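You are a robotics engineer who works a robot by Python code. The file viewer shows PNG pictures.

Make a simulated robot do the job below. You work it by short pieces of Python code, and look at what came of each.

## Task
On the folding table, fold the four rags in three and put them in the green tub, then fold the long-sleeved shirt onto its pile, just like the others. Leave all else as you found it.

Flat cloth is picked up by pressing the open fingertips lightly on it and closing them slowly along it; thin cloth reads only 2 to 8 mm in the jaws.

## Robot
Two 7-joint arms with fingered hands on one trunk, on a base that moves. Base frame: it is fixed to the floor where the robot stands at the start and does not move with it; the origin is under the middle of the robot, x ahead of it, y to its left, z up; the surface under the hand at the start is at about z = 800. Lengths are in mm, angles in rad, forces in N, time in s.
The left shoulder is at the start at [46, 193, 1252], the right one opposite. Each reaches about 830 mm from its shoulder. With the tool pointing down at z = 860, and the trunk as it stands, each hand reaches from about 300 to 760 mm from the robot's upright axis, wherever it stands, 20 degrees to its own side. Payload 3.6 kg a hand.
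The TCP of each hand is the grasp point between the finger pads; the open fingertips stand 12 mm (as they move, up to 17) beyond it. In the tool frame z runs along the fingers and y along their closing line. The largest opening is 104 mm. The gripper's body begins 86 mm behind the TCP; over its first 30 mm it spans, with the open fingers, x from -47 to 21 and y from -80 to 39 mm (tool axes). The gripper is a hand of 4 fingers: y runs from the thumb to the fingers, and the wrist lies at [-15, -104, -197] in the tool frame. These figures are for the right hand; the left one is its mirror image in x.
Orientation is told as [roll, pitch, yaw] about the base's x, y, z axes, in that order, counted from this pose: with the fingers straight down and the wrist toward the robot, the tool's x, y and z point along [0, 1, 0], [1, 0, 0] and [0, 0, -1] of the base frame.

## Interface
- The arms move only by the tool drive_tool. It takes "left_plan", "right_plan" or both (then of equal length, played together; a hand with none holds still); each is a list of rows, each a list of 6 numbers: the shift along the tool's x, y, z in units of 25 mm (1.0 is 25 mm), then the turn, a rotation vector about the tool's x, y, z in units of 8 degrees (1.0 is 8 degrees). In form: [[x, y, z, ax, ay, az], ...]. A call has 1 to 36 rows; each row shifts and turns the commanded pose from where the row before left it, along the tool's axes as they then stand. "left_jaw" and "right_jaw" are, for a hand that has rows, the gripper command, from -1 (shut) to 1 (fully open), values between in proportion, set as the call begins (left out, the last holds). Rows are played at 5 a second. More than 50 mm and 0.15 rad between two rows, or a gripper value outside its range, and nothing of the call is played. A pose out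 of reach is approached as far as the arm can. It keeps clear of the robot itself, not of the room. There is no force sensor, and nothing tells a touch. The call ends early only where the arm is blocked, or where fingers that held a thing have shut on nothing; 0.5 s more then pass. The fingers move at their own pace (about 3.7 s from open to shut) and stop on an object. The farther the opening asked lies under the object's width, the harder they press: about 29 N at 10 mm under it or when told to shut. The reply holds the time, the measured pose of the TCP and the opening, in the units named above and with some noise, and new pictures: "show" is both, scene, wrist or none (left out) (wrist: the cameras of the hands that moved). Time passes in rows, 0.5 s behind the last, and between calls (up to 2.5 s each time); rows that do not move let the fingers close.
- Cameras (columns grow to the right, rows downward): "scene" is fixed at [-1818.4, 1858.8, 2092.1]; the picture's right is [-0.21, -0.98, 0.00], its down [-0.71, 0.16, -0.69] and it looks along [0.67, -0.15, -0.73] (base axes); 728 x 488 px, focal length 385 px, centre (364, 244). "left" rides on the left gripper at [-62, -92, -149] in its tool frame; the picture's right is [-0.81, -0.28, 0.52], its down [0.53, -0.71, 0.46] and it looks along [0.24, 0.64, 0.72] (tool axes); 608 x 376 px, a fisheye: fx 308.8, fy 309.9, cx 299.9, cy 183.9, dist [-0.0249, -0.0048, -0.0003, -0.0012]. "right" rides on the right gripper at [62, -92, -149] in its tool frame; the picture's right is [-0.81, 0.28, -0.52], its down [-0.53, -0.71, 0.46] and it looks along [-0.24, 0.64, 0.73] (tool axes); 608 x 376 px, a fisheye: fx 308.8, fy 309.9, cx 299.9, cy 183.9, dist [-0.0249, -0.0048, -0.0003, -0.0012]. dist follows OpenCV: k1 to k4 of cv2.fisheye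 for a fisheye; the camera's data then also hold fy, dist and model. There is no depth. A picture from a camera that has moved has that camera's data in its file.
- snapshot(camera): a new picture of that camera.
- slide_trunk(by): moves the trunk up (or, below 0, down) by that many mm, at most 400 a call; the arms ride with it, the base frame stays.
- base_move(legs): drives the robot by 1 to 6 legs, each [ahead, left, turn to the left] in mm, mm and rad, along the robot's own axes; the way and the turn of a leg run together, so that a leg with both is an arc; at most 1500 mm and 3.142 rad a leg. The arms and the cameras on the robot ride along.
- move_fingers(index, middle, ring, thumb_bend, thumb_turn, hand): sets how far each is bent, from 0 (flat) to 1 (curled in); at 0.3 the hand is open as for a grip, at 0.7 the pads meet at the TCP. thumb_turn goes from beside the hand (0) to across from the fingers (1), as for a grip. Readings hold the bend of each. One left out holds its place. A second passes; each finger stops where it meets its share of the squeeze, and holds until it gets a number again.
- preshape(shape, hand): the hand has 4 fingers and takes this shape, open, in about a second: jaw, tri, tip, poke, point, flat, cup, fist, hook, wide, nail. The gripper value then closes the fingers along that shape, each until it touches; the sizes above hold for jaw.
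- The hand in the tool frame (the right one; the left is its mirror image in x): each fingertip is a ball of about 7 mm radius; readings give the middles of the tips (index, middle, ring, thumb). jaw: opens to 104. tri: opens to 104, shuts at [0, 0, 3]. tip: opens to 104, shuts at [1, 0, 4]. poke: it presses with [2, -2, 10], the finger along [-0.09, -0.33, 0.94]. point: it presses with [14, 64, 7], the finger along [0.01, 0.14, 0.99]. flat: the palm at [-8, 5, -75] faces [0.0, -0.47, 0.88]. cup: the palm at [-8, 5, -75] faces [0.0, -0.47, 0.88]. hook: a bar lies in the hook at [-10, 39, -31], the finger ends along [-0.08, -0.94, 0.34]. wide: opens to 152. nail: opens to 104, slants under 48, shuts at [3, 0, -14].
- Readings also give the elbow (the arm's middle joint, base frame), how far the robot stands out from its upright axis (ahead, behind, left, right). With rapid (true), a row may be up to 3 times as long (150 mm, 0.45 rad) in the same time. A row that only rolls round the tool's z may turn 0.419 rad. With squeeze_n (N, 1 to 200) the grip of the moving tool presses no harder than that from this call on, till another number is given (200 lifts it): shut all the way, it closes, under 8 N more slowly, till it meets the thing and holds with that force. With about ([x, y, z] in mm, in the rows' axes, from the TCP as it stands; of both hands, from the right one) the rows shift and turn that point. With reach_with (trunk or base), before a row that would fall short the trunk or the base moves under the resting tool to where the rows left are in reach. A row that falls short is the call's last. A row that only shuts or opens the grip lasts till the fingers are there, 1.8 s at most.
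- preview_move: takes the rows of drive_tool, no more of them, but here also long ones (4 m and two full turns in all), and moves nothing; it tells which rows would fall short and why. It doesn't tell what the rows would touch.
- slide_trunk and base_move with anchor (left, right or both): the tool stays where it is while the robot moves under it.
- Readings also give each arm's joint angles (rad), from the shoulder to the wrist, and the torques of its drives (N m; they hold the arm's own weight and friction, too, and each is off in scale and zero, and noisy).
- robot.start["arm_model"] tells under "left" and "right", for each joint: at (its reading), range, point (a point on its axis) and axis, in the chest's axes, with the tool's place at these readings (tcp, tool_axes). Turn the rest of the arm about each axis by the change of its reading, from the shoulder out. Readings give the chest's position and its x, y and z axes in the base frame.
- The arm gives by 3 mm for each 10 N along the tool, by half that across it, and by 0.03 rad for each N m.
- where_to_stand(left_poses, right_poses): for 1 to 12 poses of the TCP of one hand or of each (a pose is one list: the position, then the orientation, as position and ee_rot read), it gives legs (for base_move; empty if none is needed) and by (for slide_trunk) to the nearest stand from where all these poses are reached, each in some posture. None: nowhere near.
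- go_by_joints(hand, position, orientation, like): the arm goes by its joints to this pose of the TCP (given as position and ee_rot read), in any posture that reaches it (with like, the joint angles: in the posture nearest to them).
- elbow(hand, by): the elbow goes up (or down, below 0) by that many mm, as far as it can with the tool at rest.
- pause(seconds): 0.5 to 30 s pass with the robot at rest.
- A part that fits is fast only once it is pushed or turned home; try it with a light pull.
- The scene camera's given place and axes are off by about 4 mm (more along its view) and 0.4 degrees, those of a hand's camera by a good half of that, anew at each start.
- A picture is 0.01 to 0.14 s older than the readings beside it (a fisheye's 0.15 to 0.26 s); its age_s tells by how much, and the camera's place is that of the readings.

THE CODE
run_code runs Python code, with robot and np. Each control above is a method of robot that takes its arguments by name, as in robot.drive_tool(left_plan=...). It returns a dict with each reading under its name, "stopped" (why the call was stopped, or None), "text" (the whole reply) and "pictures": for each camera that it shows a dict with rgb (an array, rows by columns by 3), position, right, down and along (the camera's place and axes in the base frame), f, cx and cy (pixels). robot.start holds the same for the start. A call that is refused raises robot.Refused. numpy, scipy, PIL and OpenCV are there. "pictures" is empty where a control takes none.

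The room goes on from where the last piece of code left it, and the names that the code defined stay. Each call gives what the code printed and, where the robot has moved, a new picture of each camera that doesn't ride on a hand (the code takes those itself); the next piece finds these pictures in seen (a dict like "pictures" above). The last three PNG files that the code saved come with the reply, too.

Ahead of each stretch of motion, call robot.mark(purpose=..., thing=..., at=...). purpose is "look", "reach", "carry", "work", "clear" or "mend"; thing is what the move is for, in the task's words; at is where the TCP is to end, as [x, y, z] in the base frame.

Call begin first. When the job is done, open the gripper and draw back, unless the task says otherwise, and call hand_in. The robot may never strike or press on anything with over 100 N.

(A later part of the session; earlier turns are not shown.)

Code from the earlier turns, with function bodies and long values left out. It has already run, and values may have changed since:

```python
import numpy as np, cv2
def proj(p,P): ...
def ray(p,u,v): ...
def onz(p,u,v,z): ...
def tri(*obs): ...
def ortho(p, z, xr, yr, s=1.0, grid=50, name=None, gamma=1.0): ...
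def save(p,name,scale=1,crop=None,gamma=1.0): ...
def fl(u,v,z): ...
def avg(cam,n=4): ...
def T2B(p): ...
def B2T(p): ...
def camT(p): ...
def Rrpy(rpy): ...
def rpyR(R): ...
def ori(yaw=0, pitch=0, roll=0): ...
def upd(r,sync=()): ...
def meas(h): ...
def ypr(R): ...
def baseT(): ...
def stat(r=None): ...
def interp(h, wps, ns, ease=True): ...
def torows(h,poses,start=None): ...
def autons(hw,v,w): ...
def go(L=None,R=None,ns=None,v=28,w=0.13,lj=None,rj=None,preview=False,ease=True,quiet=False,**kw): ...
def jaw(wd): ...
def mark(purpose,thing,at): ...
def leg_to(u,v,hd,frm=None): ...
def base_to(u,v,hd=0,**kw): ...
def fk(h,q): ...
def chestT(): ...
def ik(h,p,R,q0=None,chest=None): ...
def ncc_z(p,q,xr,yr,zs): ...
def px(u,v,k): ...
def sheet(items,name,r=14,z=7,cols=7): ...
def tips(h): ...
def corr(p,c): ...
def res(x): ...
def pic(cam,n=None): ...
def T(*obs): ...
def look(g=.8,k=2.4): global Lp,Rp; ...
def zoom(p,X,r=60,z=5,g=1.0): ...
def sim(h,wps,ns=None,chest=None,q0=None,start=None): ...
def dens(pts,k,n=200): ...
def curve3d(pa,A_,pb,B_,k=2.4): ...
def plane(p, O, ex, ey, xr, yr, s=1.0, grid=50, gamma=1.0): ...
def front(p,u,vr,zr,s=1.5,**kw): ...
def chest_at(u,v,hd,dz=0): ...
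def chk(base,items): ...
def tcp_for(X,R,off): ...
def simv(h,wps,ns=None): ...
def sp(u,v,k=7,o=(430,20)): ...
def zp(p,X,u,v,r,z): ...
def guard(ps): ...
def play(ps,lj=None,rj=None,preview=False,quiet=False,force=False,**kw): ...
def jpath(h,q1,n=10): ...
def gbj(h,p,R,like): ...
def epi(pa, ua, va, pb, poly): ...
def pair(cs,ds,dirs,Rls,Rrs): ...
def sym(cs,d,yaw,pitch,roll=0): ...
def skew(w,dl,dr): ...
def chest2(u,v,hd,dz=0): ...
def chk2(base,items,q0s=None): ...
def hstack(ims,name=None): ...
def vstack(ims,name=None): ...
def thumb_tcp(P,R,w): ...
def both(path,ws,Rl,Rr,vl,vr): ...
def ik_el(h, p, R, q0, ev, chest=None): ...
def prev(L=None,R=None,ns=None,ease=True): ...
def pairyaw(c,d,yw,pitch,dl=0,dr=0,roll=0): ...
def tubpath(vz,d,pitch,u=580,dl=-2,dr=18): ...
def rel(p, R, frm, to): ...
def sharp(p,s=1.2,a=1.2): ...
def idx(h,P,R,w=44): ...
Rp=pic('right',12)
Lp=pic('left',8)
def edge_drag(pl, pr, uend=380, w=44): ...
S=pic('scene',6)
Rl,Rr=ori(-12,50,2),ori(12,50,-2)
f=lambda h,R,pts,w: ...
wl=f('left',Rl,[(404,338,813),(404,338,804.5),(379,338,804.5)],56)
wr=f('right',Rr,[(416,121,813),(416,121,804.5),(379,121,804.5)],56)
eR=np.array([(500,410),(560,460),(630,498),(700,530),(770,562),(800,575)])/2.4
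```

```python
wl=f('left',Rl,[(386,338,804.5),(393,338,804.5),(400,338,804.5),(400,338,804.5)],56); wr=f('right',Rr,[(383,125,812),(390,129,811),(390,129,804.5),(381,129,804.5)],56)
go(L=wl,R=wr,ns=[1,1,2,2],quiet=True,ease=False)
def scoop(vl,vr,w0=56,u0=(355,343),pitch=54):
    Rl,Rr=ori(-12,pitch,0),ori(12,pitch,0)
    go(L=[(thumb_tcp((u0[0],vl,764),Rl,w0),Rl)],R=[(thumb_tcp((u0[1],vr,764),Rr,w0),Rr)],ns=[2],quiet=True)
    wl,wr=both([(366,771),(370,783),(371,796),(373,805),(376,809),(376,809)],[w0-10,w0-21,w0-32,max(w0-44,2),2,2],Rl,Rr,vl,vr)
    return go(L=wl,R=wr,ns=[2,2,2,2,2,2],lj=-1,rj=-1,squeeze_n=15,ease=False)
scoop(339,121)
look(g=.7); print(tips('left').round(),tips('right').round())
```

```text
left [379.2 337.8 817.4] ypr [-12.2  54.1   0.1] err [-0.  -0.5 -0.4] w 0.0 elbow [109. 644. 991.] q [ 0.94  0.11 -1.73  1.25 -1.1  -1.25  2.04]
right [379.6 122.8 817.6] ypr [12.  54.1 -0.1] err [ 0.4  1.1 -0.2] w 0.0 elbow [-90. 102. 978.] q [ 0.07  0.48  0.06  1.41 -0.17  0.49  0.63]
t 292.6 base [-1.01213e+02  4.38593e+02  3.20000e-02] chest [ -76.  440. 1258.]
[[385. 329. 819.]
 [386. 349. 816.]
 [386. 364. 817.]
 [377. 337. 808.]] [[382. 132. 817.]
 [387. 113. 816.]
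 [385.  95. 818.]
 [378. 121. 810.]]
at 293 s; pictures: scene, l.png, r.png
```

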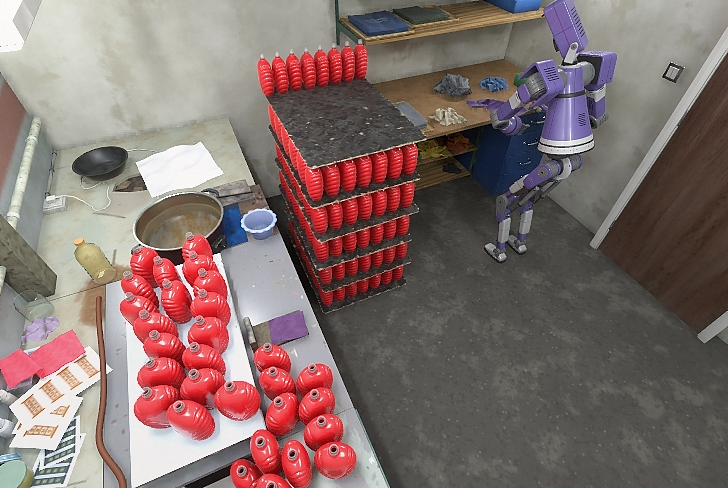

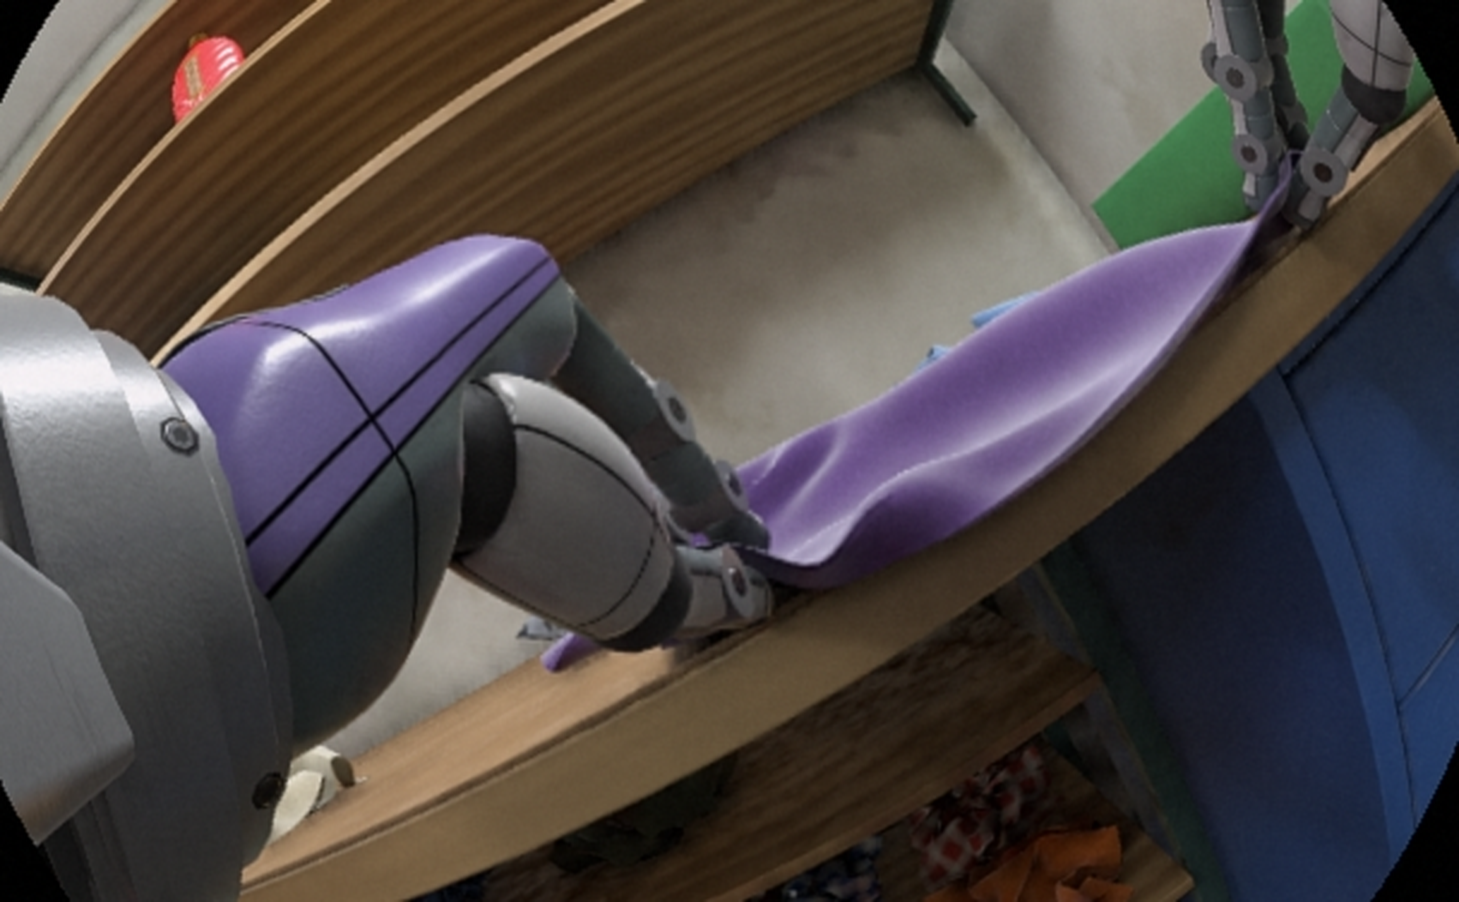

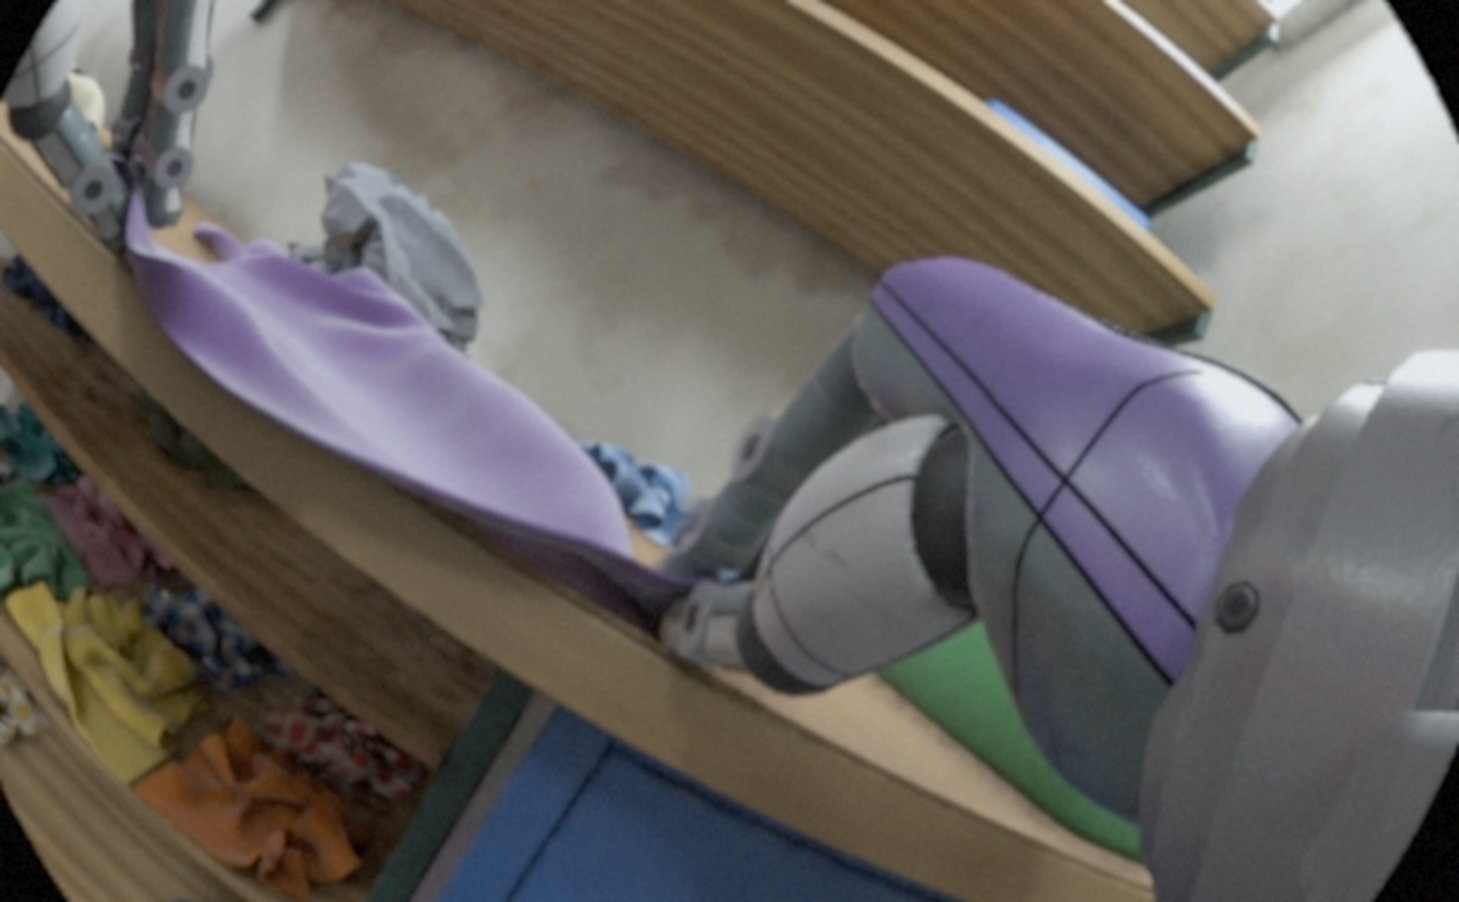

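```python
wl,wr=sym([(385,235,835),(410,275,905),(470,350,1060),(510,400,1222)],[218,222,226,228],[12,12,10,8],[50,32,15,12],[0,0,3,5])
ns=[2,4,7,7]
sim('left',wl,ns); sim('right',wr,ns); t=prev(L=wl,R=wr,ns=ns); print(t[:200]); assert t.startswith('every')
mark('work','purple rag',(510,400,1222))
go(L=wl,R=wr,ns=ns,force=True)
robot.pause(seconds=.5)
look(g=.75)
S=pic('scene',6); hstack([zoom(S,np.array([510,400,1000.]),50,8)],'z.png')
```

```text
left maxerr 0.0 q [ 1.89  0.5  -1.09  1.58  0.97 -1.4   0.82] elbow [ 217.  771. 1261.] v range 652.0 779.0 zmin 994.0 wrist [ 414.  556. 1355.]
right maxerr 0.0 q [ 1.6   0.61 -0.61  1.67  0.85 -1.6   0.55] elbow [ 215.   93. 1194.] v range -13.0 93.0 zmin 983.0 wrist [ 414.  244. 1355.]
every row is in reach
left fingertips at the last pose, as now bent (base frame): [[406.0, 596.0, 1219.0], [401.0, 615.0, 1217.0], [399.0, 630.0, 1219.0], [392.0, 601.0, 1217.0]]
right fingertips at t
left [ 509.5  512.9 1221.9] ypr [-8.1 11.8 -5.1] err [-0.5 -1.1 -0.1] w 0.0 elbow [ 219.  769. 1256.] q [ 1.88  0.49 -1.06  1.58  0.96 -1.42  0.81]
right [ 510.2  286.7 1221.5] ypr [ 7.9 12.3  4.8] err [ 0.2  0.7 -0.5] w 0.0 elbow [ 213.   87. 1199.] q [ 1.62  0.63 -0.65  1.68  0.87 -1.57  0.57]
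t 297.2 base [-1.01213e+02  4.38593e+02  3.20000e-02] chest [ -76.  440. 1258.]
at 299 s; pictures: scene, l.png, r.png, z.png
```

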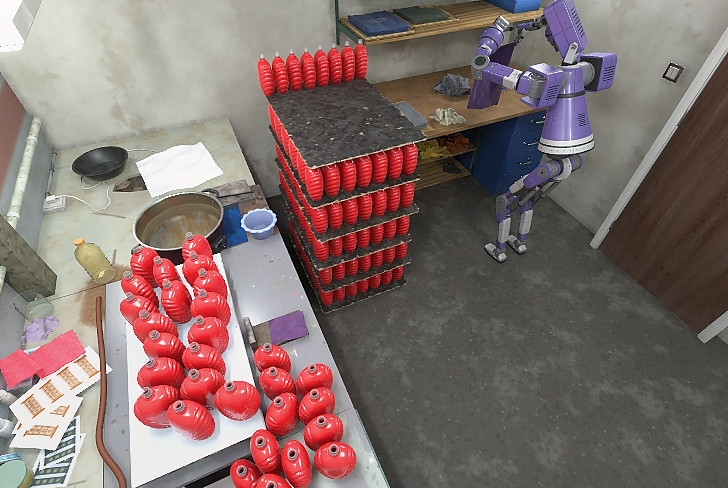

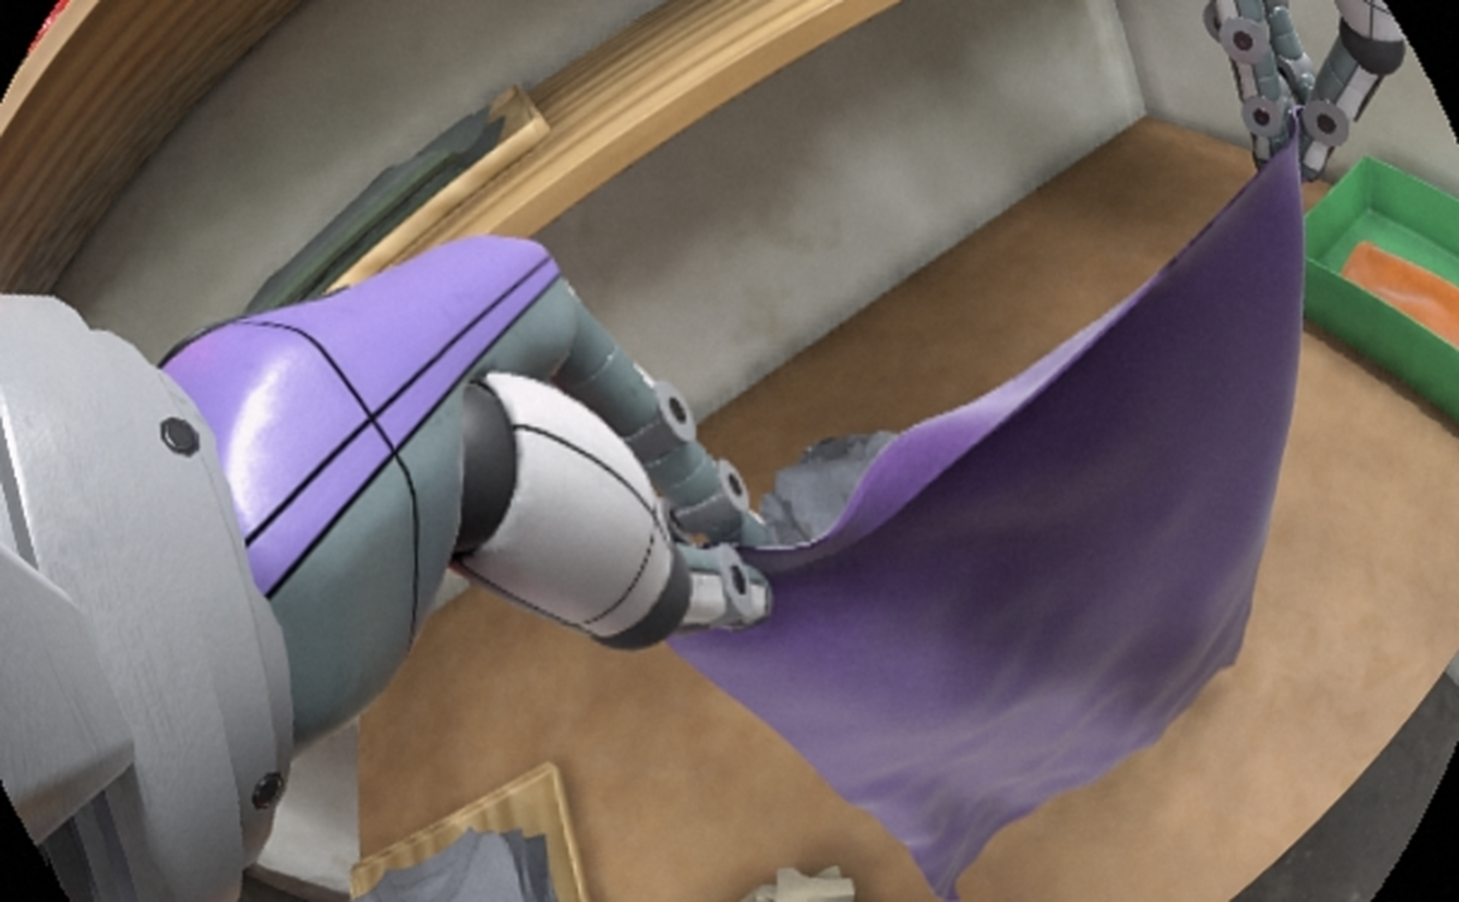

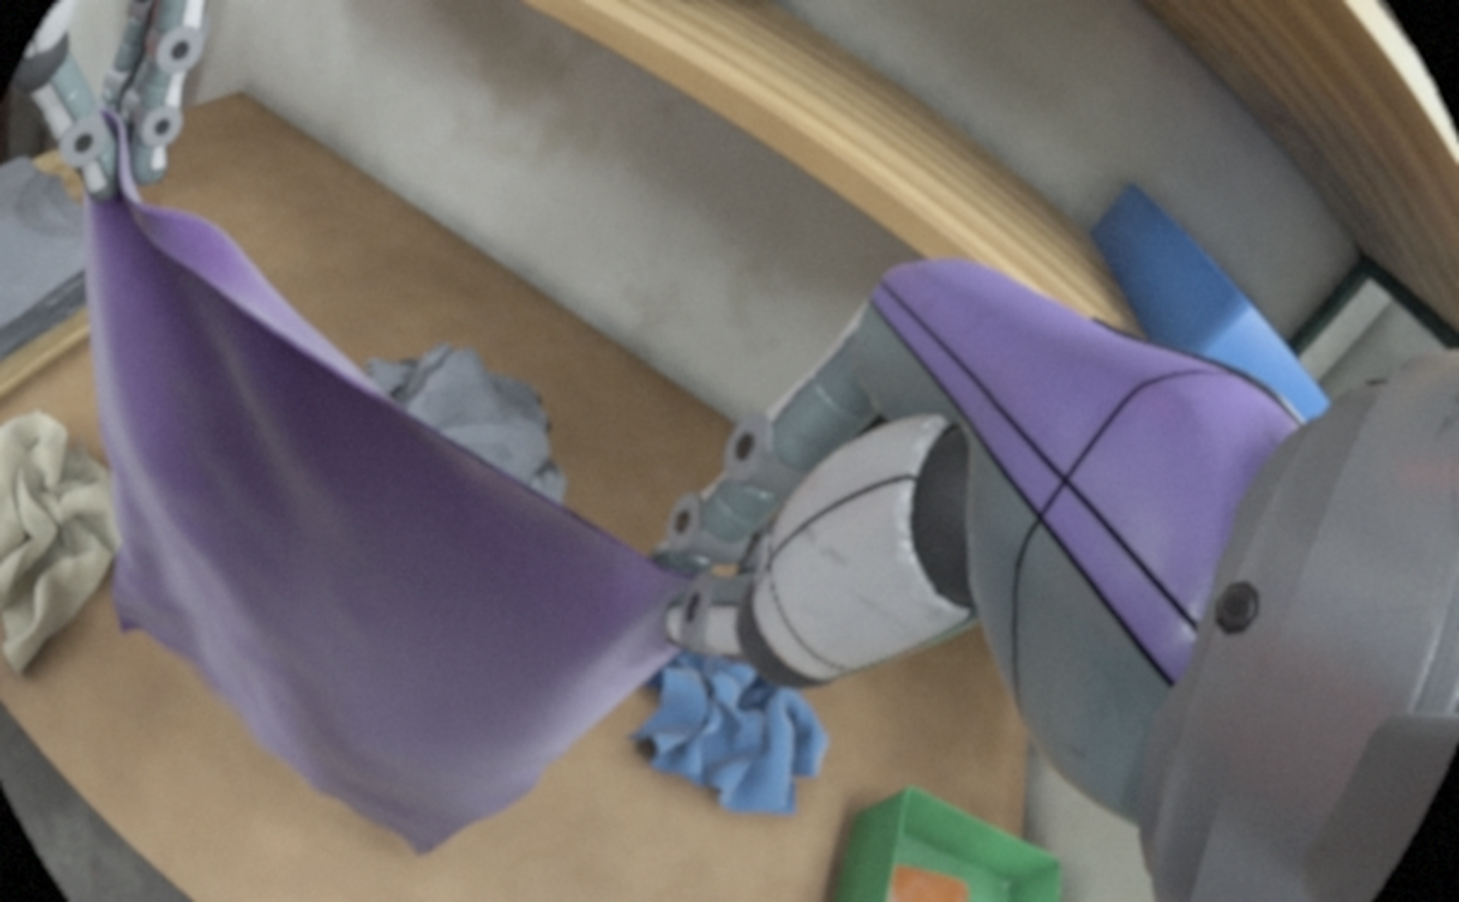

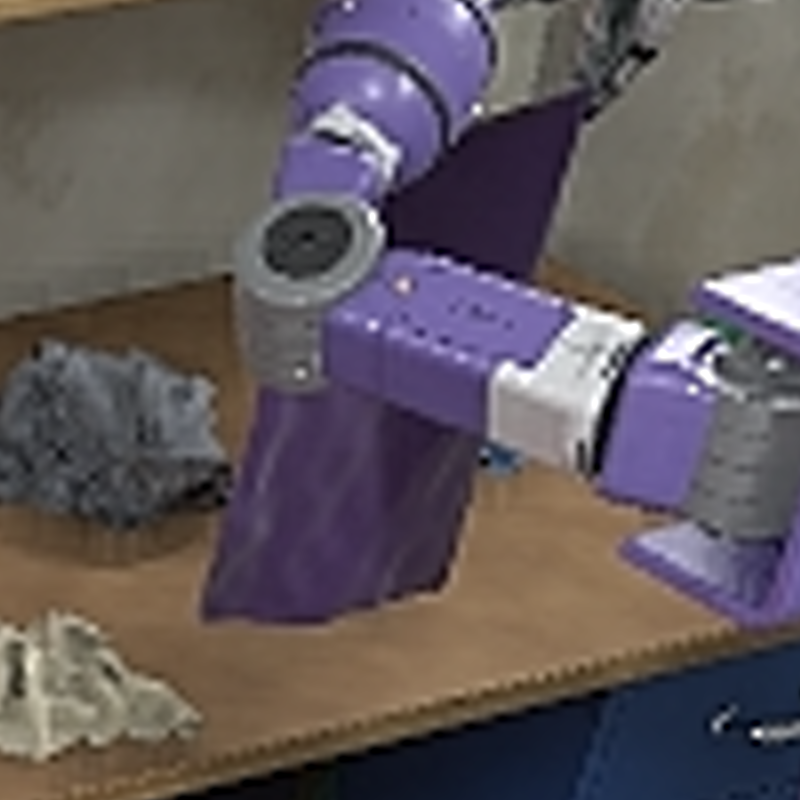

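```python
print(T((Lp,955,900,2.4),(Rp,122,630,2.4)),T((Lp,1235,665,2.4),(Rp,422,855,2.4)))
hemR=np.array([(122,630),(140,628),(190,665),(240,720),(300,785),(350,808),(422,855)])/2.4
for p in [(1000,835),(1060,797),(1120,765),(1160,740),(1200,700)]: print(epi(Lp,*px(*p,2.4),Rp,hemR))
print('scene',[T((Lp,*a,2.4),(S,*zp(S,np.array([510,400,1000.]),*b,50,8),1)) for a,b in [((955,900),(203,620)),((1235,665),(445,592))]])
hstack([front(Lp,517,(220,580),(800,1260),1.5),front(Rp,517,(220,580),(800,1260),1.5),front(S,517,(220,580),(800,1260),1.5)],'z.png')
```

```text
(array([493.9, 553.5, 855.1]), [0.9, 0.9]) (array([521.2, 294.1, 804.2]), [3.1, 3.1])
(array([520.8, 507.6, 832.6]), 3.9)
(array([487.9, 464.7, 954. ]), 1.5)
(array([ 452.1,  445.3, 1074.1]), 0.0)
(array([ 442.1,  433.8, 1104.5]), 0.0)
(array([ 437.2,  421.6, 1129.7]), 0.0)
scene [(array([499.5, 557.1, 845. ]), [3.0, 3.0]), (array([519.9, 292.1, 809.2]), [4.9, 4.9])]
at 299 s; pictures: z.png
```

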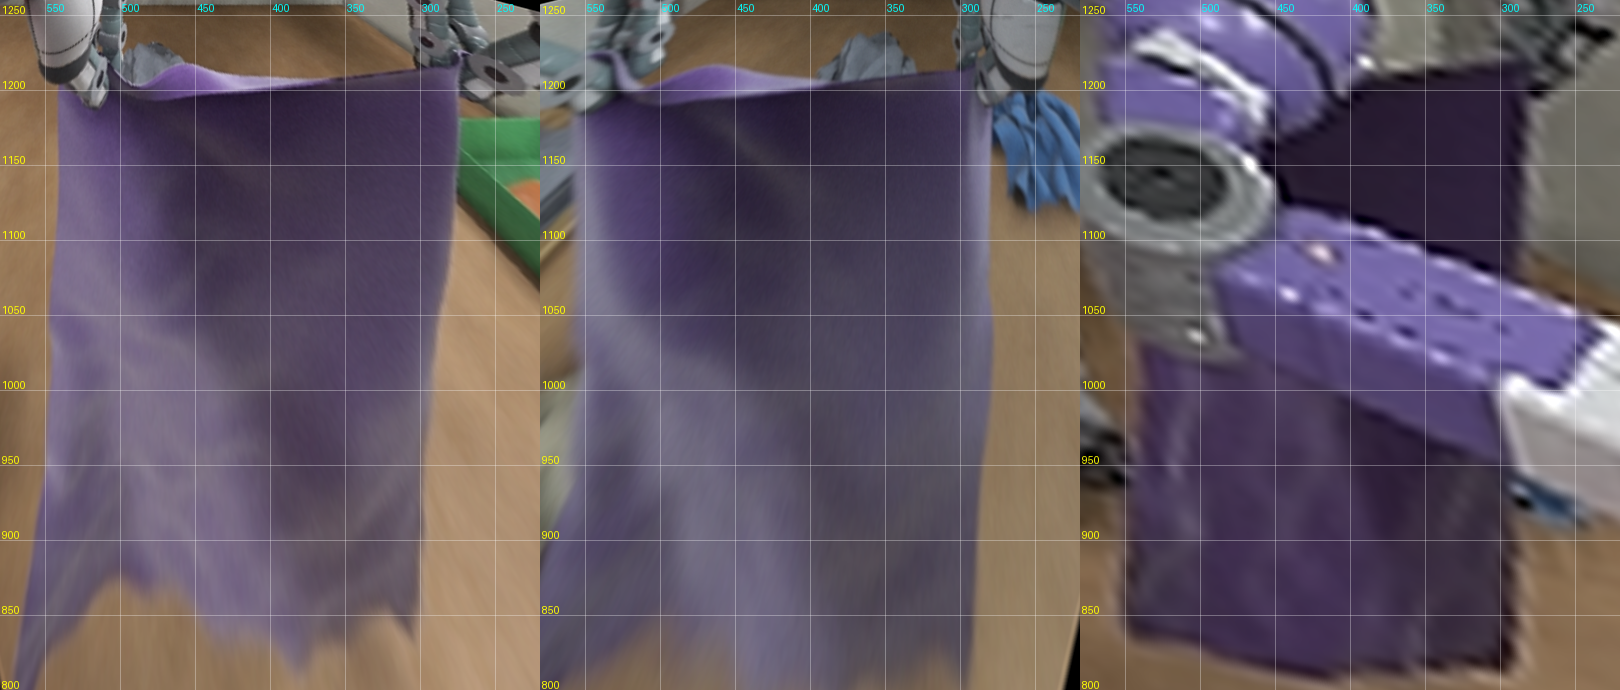

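```python
wl,wr=skew(sym([(515,400,1184),(485,400,1170),(452,400,1166),(415,400,1118)],226,8,[12,12,12,12],5),(0,0,0),(0,0,29))
ns=[4,2,2,4]
sim('left',wl,ns); sim('right',wr,ns)
go(L=wl,R=wr,ns=ns)
look(g=.75)
S=pic('scene',8)
hstack([ortho(S,803,(330,640),(220,600),2),zoom(S,np.array([480,450,830.]),26,12,.8)],'z.png')
```

```text
left maxerr 0.0 q [ 1.64  0.69 -1.13  2.1   0.78 -1.45  1.11] elbow [ 181.  821. 1194.] v range 770.0 821.0 zmin 1194.0 wrist [ 319.  555. 1251.]
right maxerr 0.0 q [ 1.32  0.84 -0.59  2.16  0.86 -1.58  0.81] elbow [ 154.   34. 1149.] v range 34.0 89.0 zmin 1149.0 wrist [ 319.  245. 1280.]
left [ 414.9  511.6 1117.9] ypr [-8.1 12.  -5.1] err [-0.1 -1.4 -0.1] w 0.0 elbow [ 181.  819. 1193.] q [ 1.62  0.69 -1.12  2.09  0.77 -1.45  1.11]
right [ 414.9  288.1 1146.3] ypr [ 7.9 12.   5. ] err [-0.1  1.1 -0.7] w 0.0 elbow [ 154.   34. 1151.] q [ 1.32  0.84 -0.61  2.16  0.86 -1.57  0.82]
t 303.8 base [-1.01213e+02  4.38593e+02  3.20000e-02] chest [ -76.  440. 1259.]
at 305 s; pictures: scene, l.png, r.png, z.png
```

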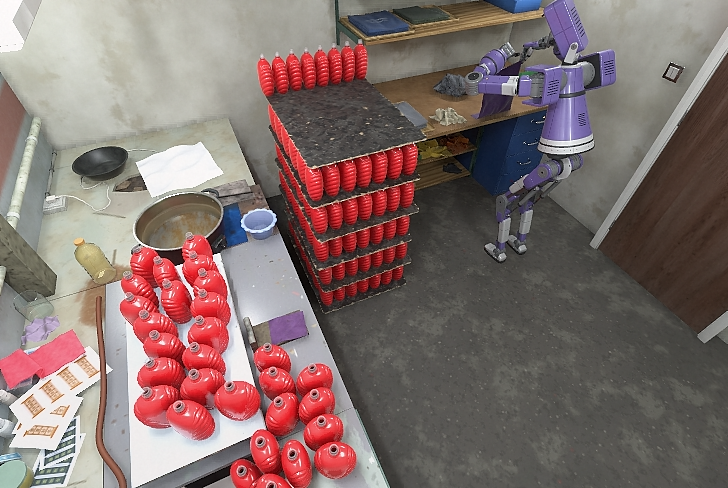

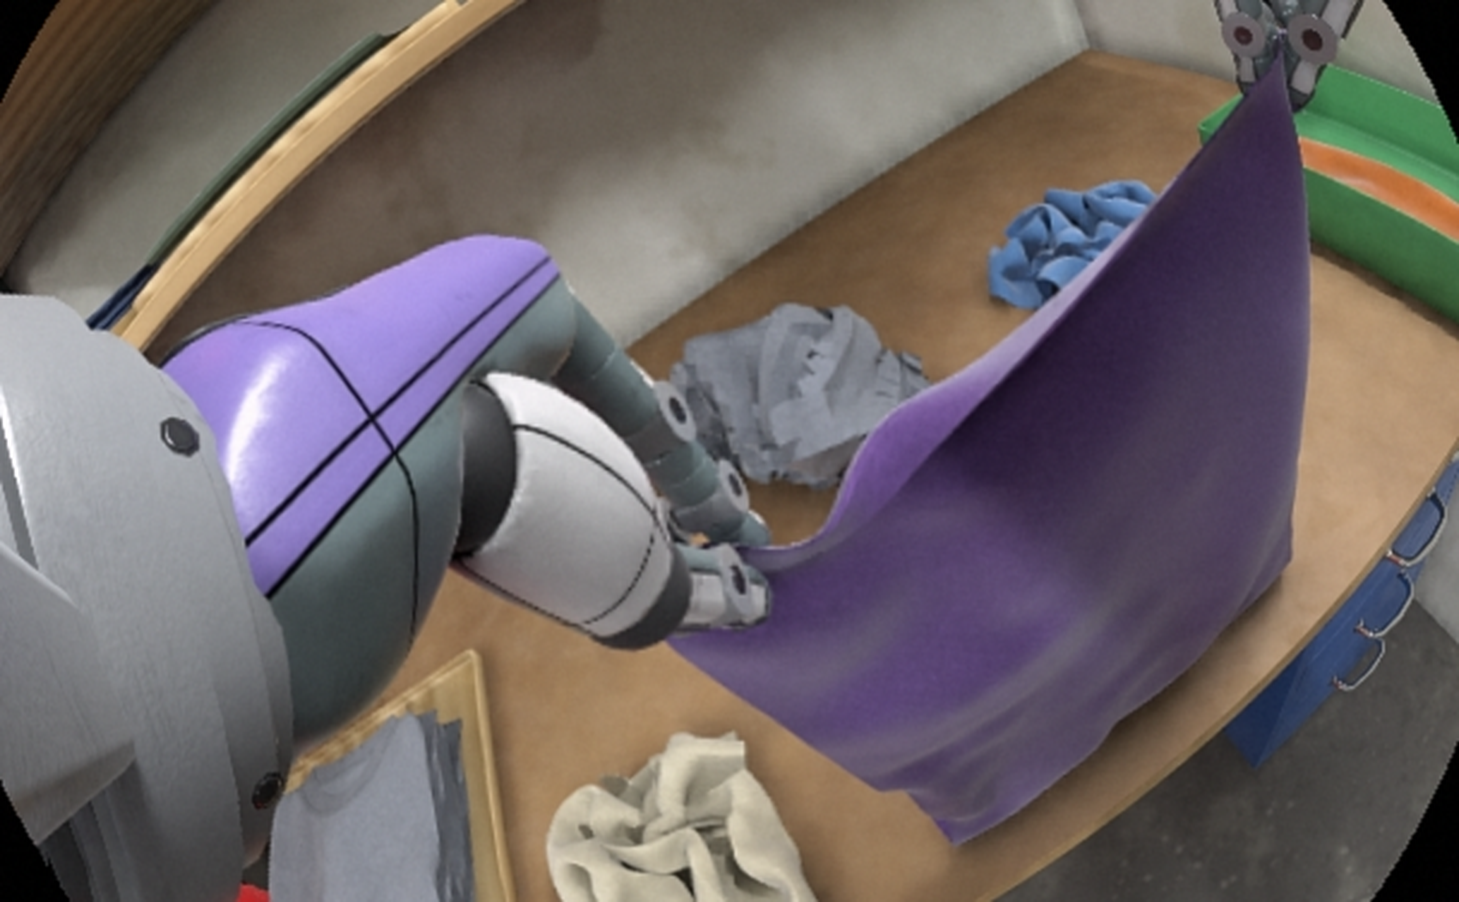

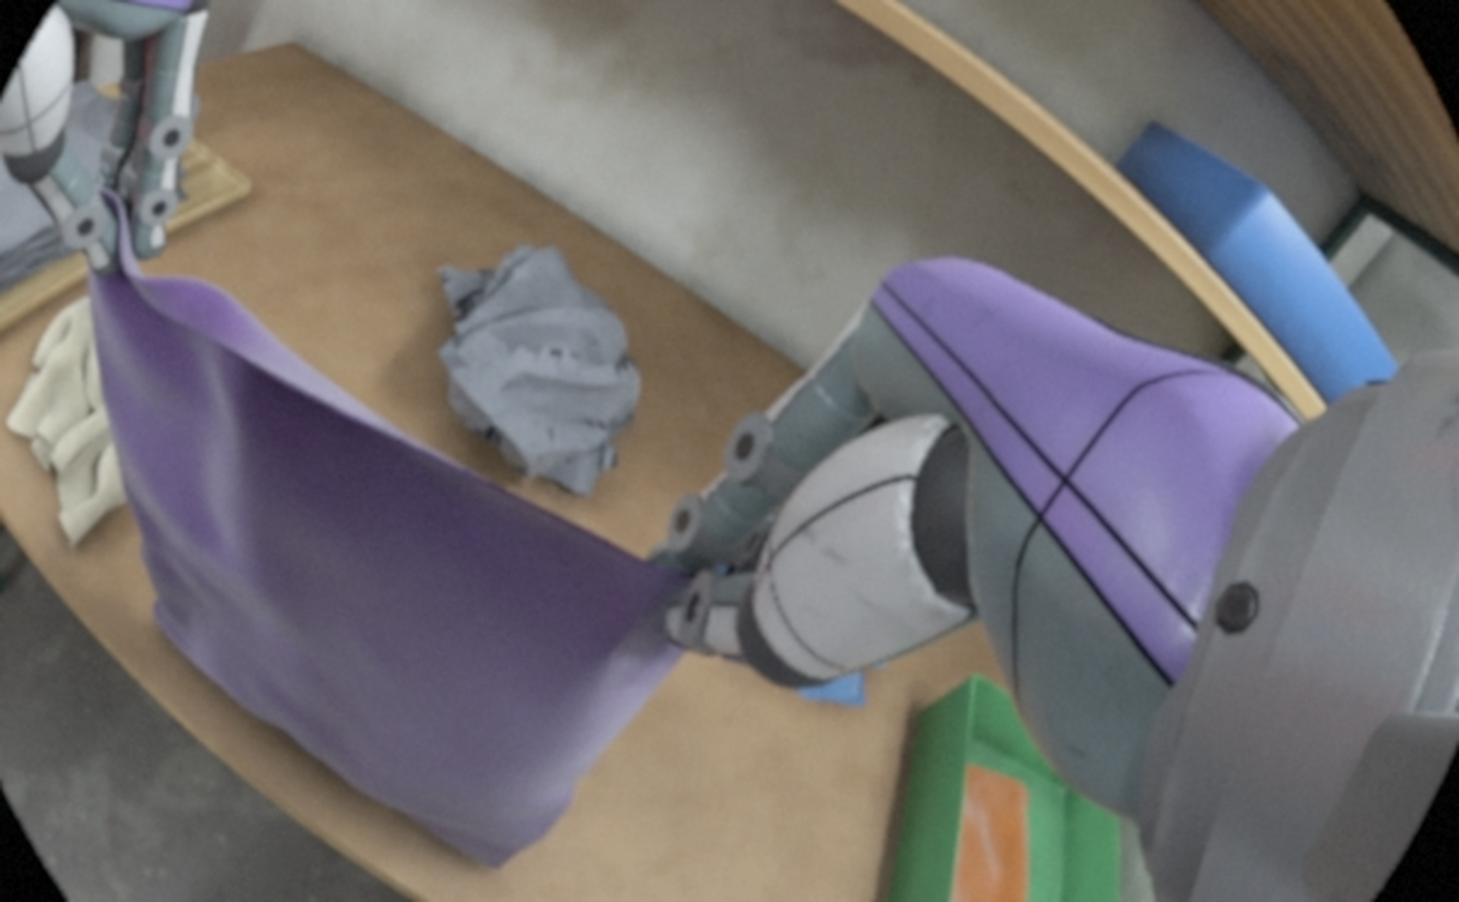

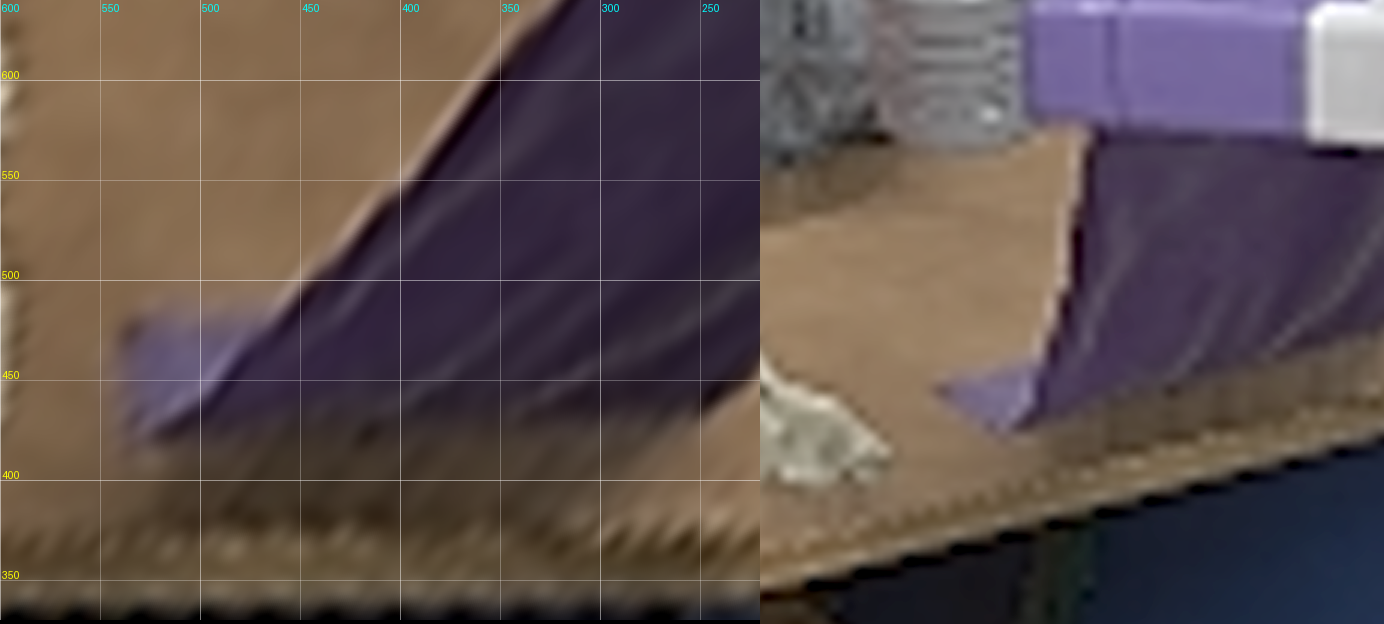

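```python
wl,wr=skew(sym([(362,399,1062),(385,399,1036),(428,399,996),(474,399,957),(494,399,926)],222,8,[6,4,0,0,5],5),(0,0,0),(0,0,29))
ns=[4,2,3,3,3]
sim('left',wl,ns); sim('right',wr,ns)
go(L=wl,R=wr,ns=ns)
look(g=.75)
S=pic('scene',6)
hstack([ortho(Lp,808,(300,600),(200,600),1.5,gamma=.7),ortho(Rp,808,(300,600),(200,600),1.5,gamma=.7),ortho(S,805,(300,600),(200,600),1.5,gamma=.8)],'z.png')
```

```text
left maxerr 0.0 q [ 1.4   0.52 -1.28  1.55  0.62 -1.03  0.95] elbow [ 184.  773. 1120.] v range 772.0 828.0 zmin 1120.0 wrist [ 414.  550. 1071.]
right maxerr 0.0 q [ 1.12  0.69 -0.78  1.68  0.66 -1.15  0.63] elbow [ 149.   72. 1087.] v range 15.0 72.0 zmin 1087.0 wrist [ 414.  248. 1100.]
left [493.1 509.3 926.7] ypr [-8.   4.9 -5.2] err [-0.9 -0.7  0.7] w 0.0 elbow [ 184.  773. 1120.] q [ 1.4   0.52 -1.27  1.55  0.62 -1.03  0.95]
right [494.2 288.8 955.2] ypr [8. 5. 5.] err [0.2 0.8 0.2] w 0.0 elbow [ 148.   74. 1084.] q [ 1.11  0.68 -0.77  1.68  0.66 -1.16  0.62]
t 308.2 base [-1.01213e+02  4.38593e+02  3.20000e-02] chest [ -76.  440. 1258.]
at 308 s; pictures: scene, l.png, r.png, z.png
```

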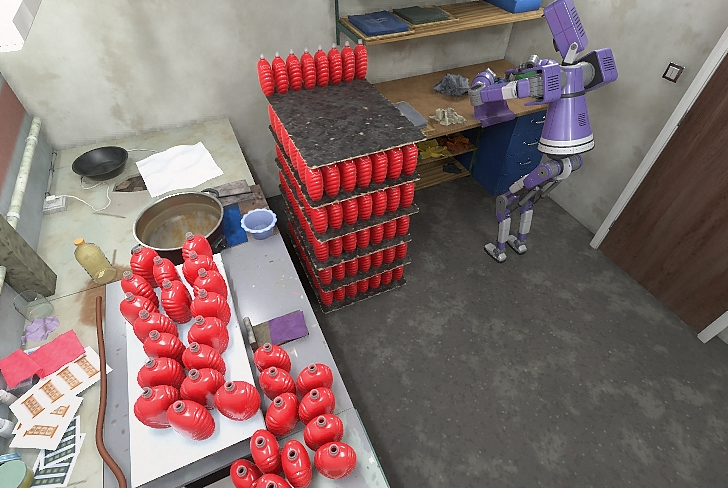

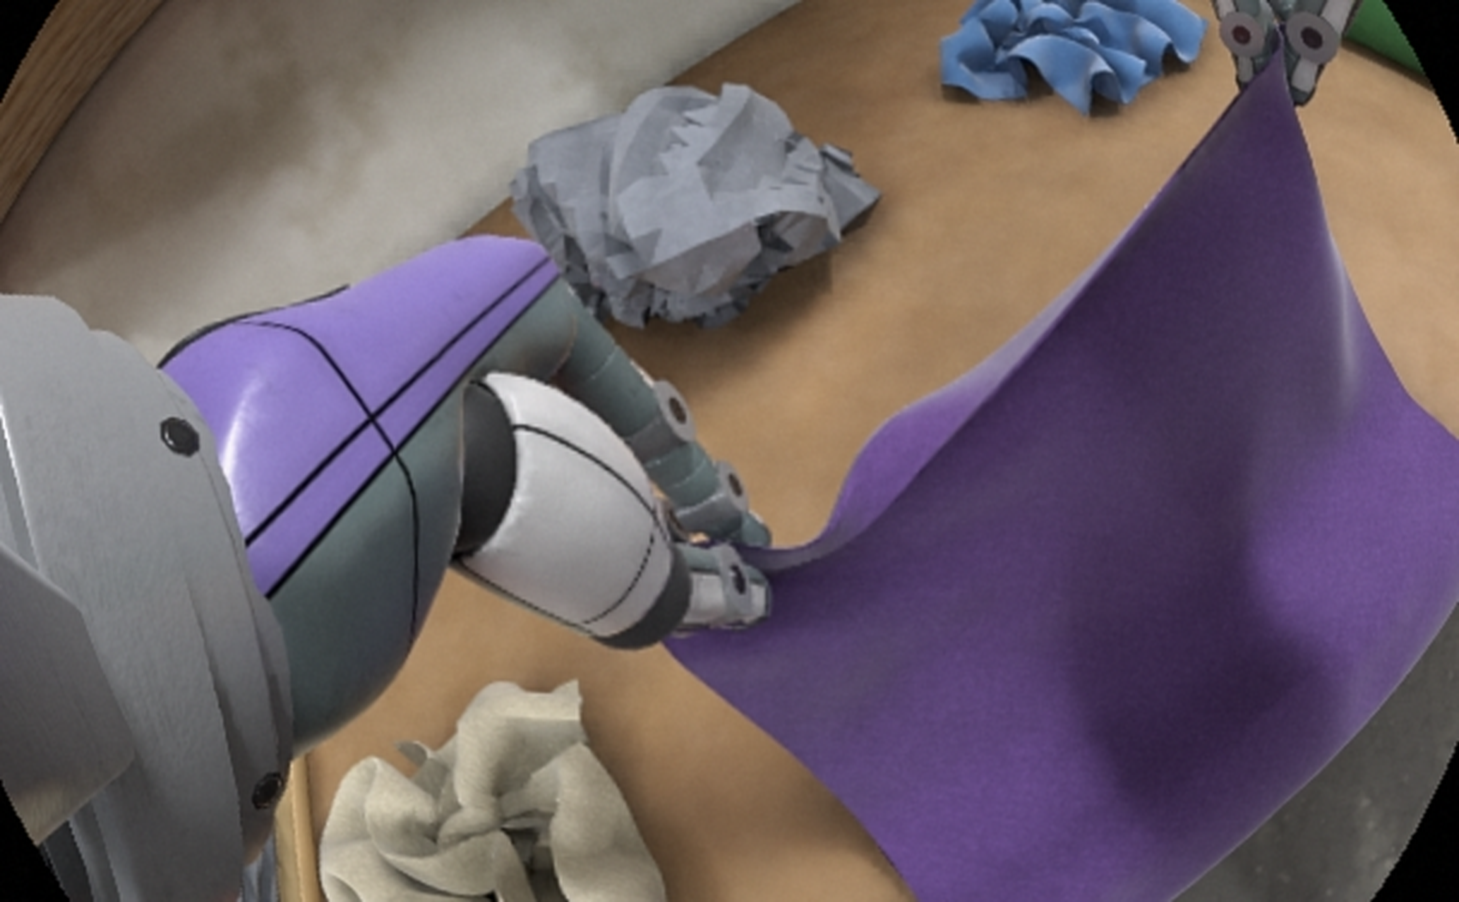

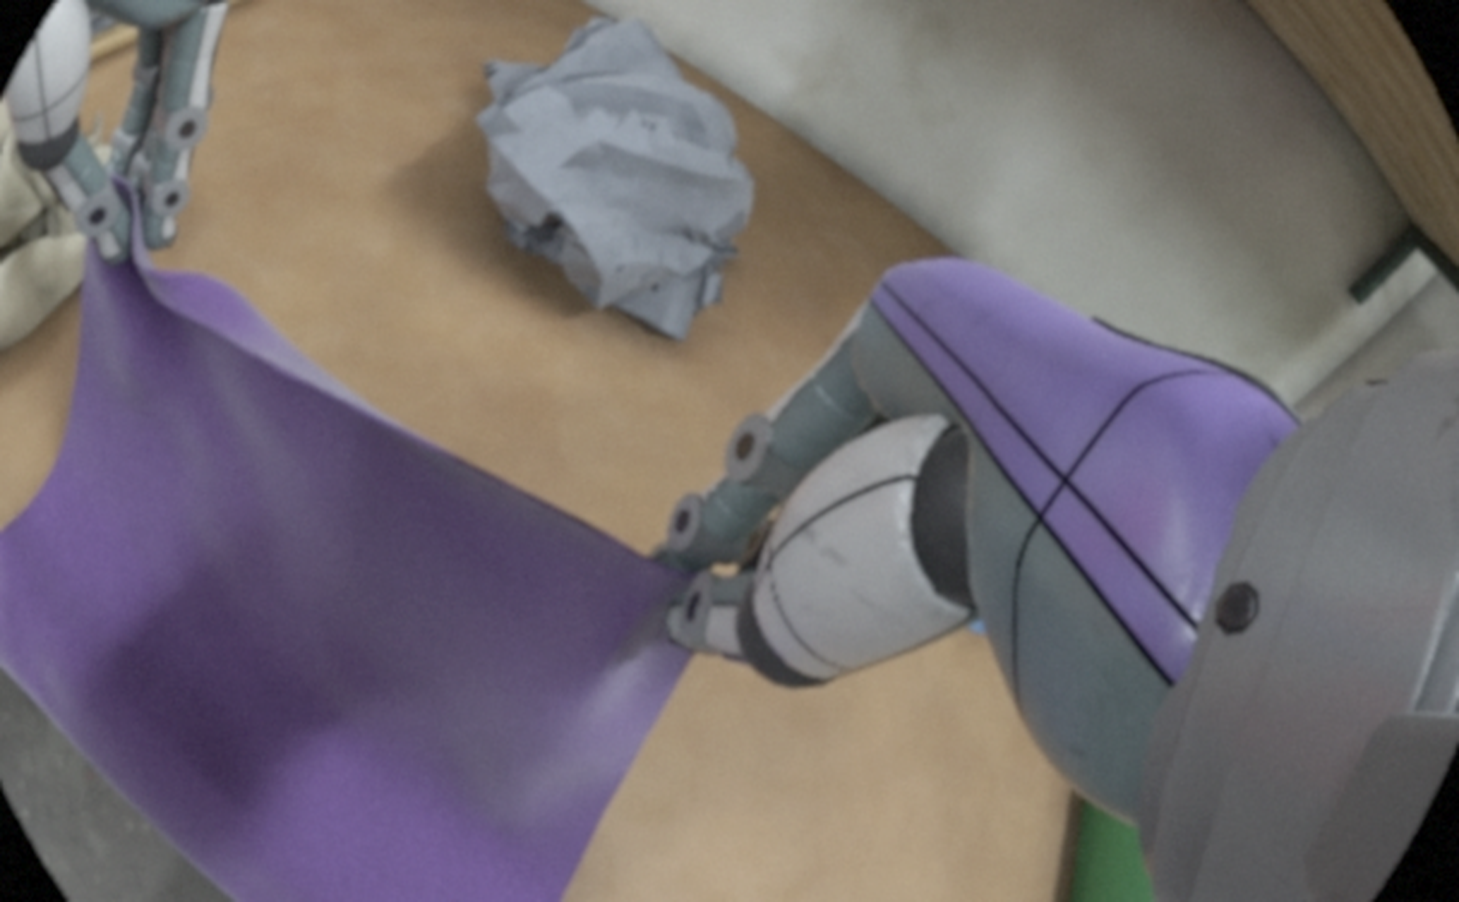

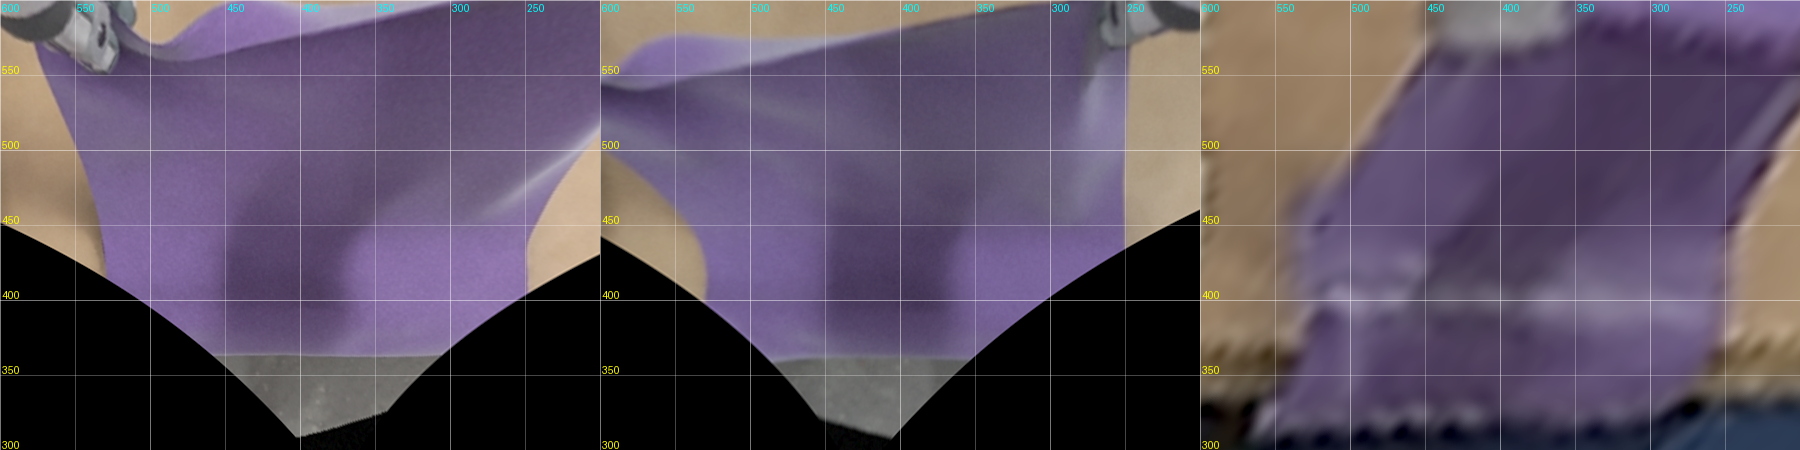

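```python
wl,wr=skew(sym([(505,399,946),(510,399,928)],221,8,[2,4],5),(0,0,0),(0,0,29))
go(L=wl,R=wr,ns=[2,2],quiet=True)
S=pic('scene',6); a=ortho(S,805,(300,600),(200,600),1.5,gamma=.8)
wl,wr=skew(sym([(490,399,898),(458,399,872),(424,399,845),(402,399,829)],221,[8,9,10,10],[12,28,40,46],[5,4,2,0]),(0,0,0),[(0,0,29),(-8,0,21),(-19,0,10),(-29,0,0)])
sim('left',wl,[2,3,3,3]); sim('right',wr,[2,3,3,3])
go(L=wl,R=wr,ns=[2,3,3,3])
look(g=.7)
S=pic('scene',6)
vstack([hstack([front(Lp,368,(220,580),(740,860),2.5,gamma=.7),front(Rp,368,(220,580),(740,860),2.5,gamma=.7)]),hstack([a,ortho(S,808,(300,600),(200,600),1.5,gamma=.8)])],'z.png')
```

```text
left maxerr 0.0 q [ 0.67  0.56 -1.18  1.66 -1.12 -0.81  1.83] elbow [ 33. 780. 993.] v range 771.0 793.0 zmin 993.0 wrist [247. 552. 884.]
right maxerr 0.0 q [ 0.03  0.2  -0.11  1.79 -0.76 -0.02  0.91] elbow [-114.  188.  951.] v range 55.0 188.0 zmin 951.0 wrist [218. 246. 884.]
left [401.8 508.3 828.8] ypr [-9.9 45.9  0. ] err [-0.2 -1.2 -0.2] w 0.0 elbow [ 33. 779. 992.] q [ 0.67  0.56 -1.18  1.66 -1.12 -0.82  1.82]
right [373.1 289.5 828.2] ypr [10.2 46.1 -0.1] err [ 0.1  1.  -0.8] w 0.0 elbow [-114.  188.  951.] q [ 0.03  0.2  -0.12  1.79 -0.98 -0.02  1.13]
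t 312.3 base [-1.01213e+02  4.38593e+02  3.20000e-02] chest [ -76.  440. 1258.]
at 312 s; pictures: scene, l.png, r.png, z.png
```

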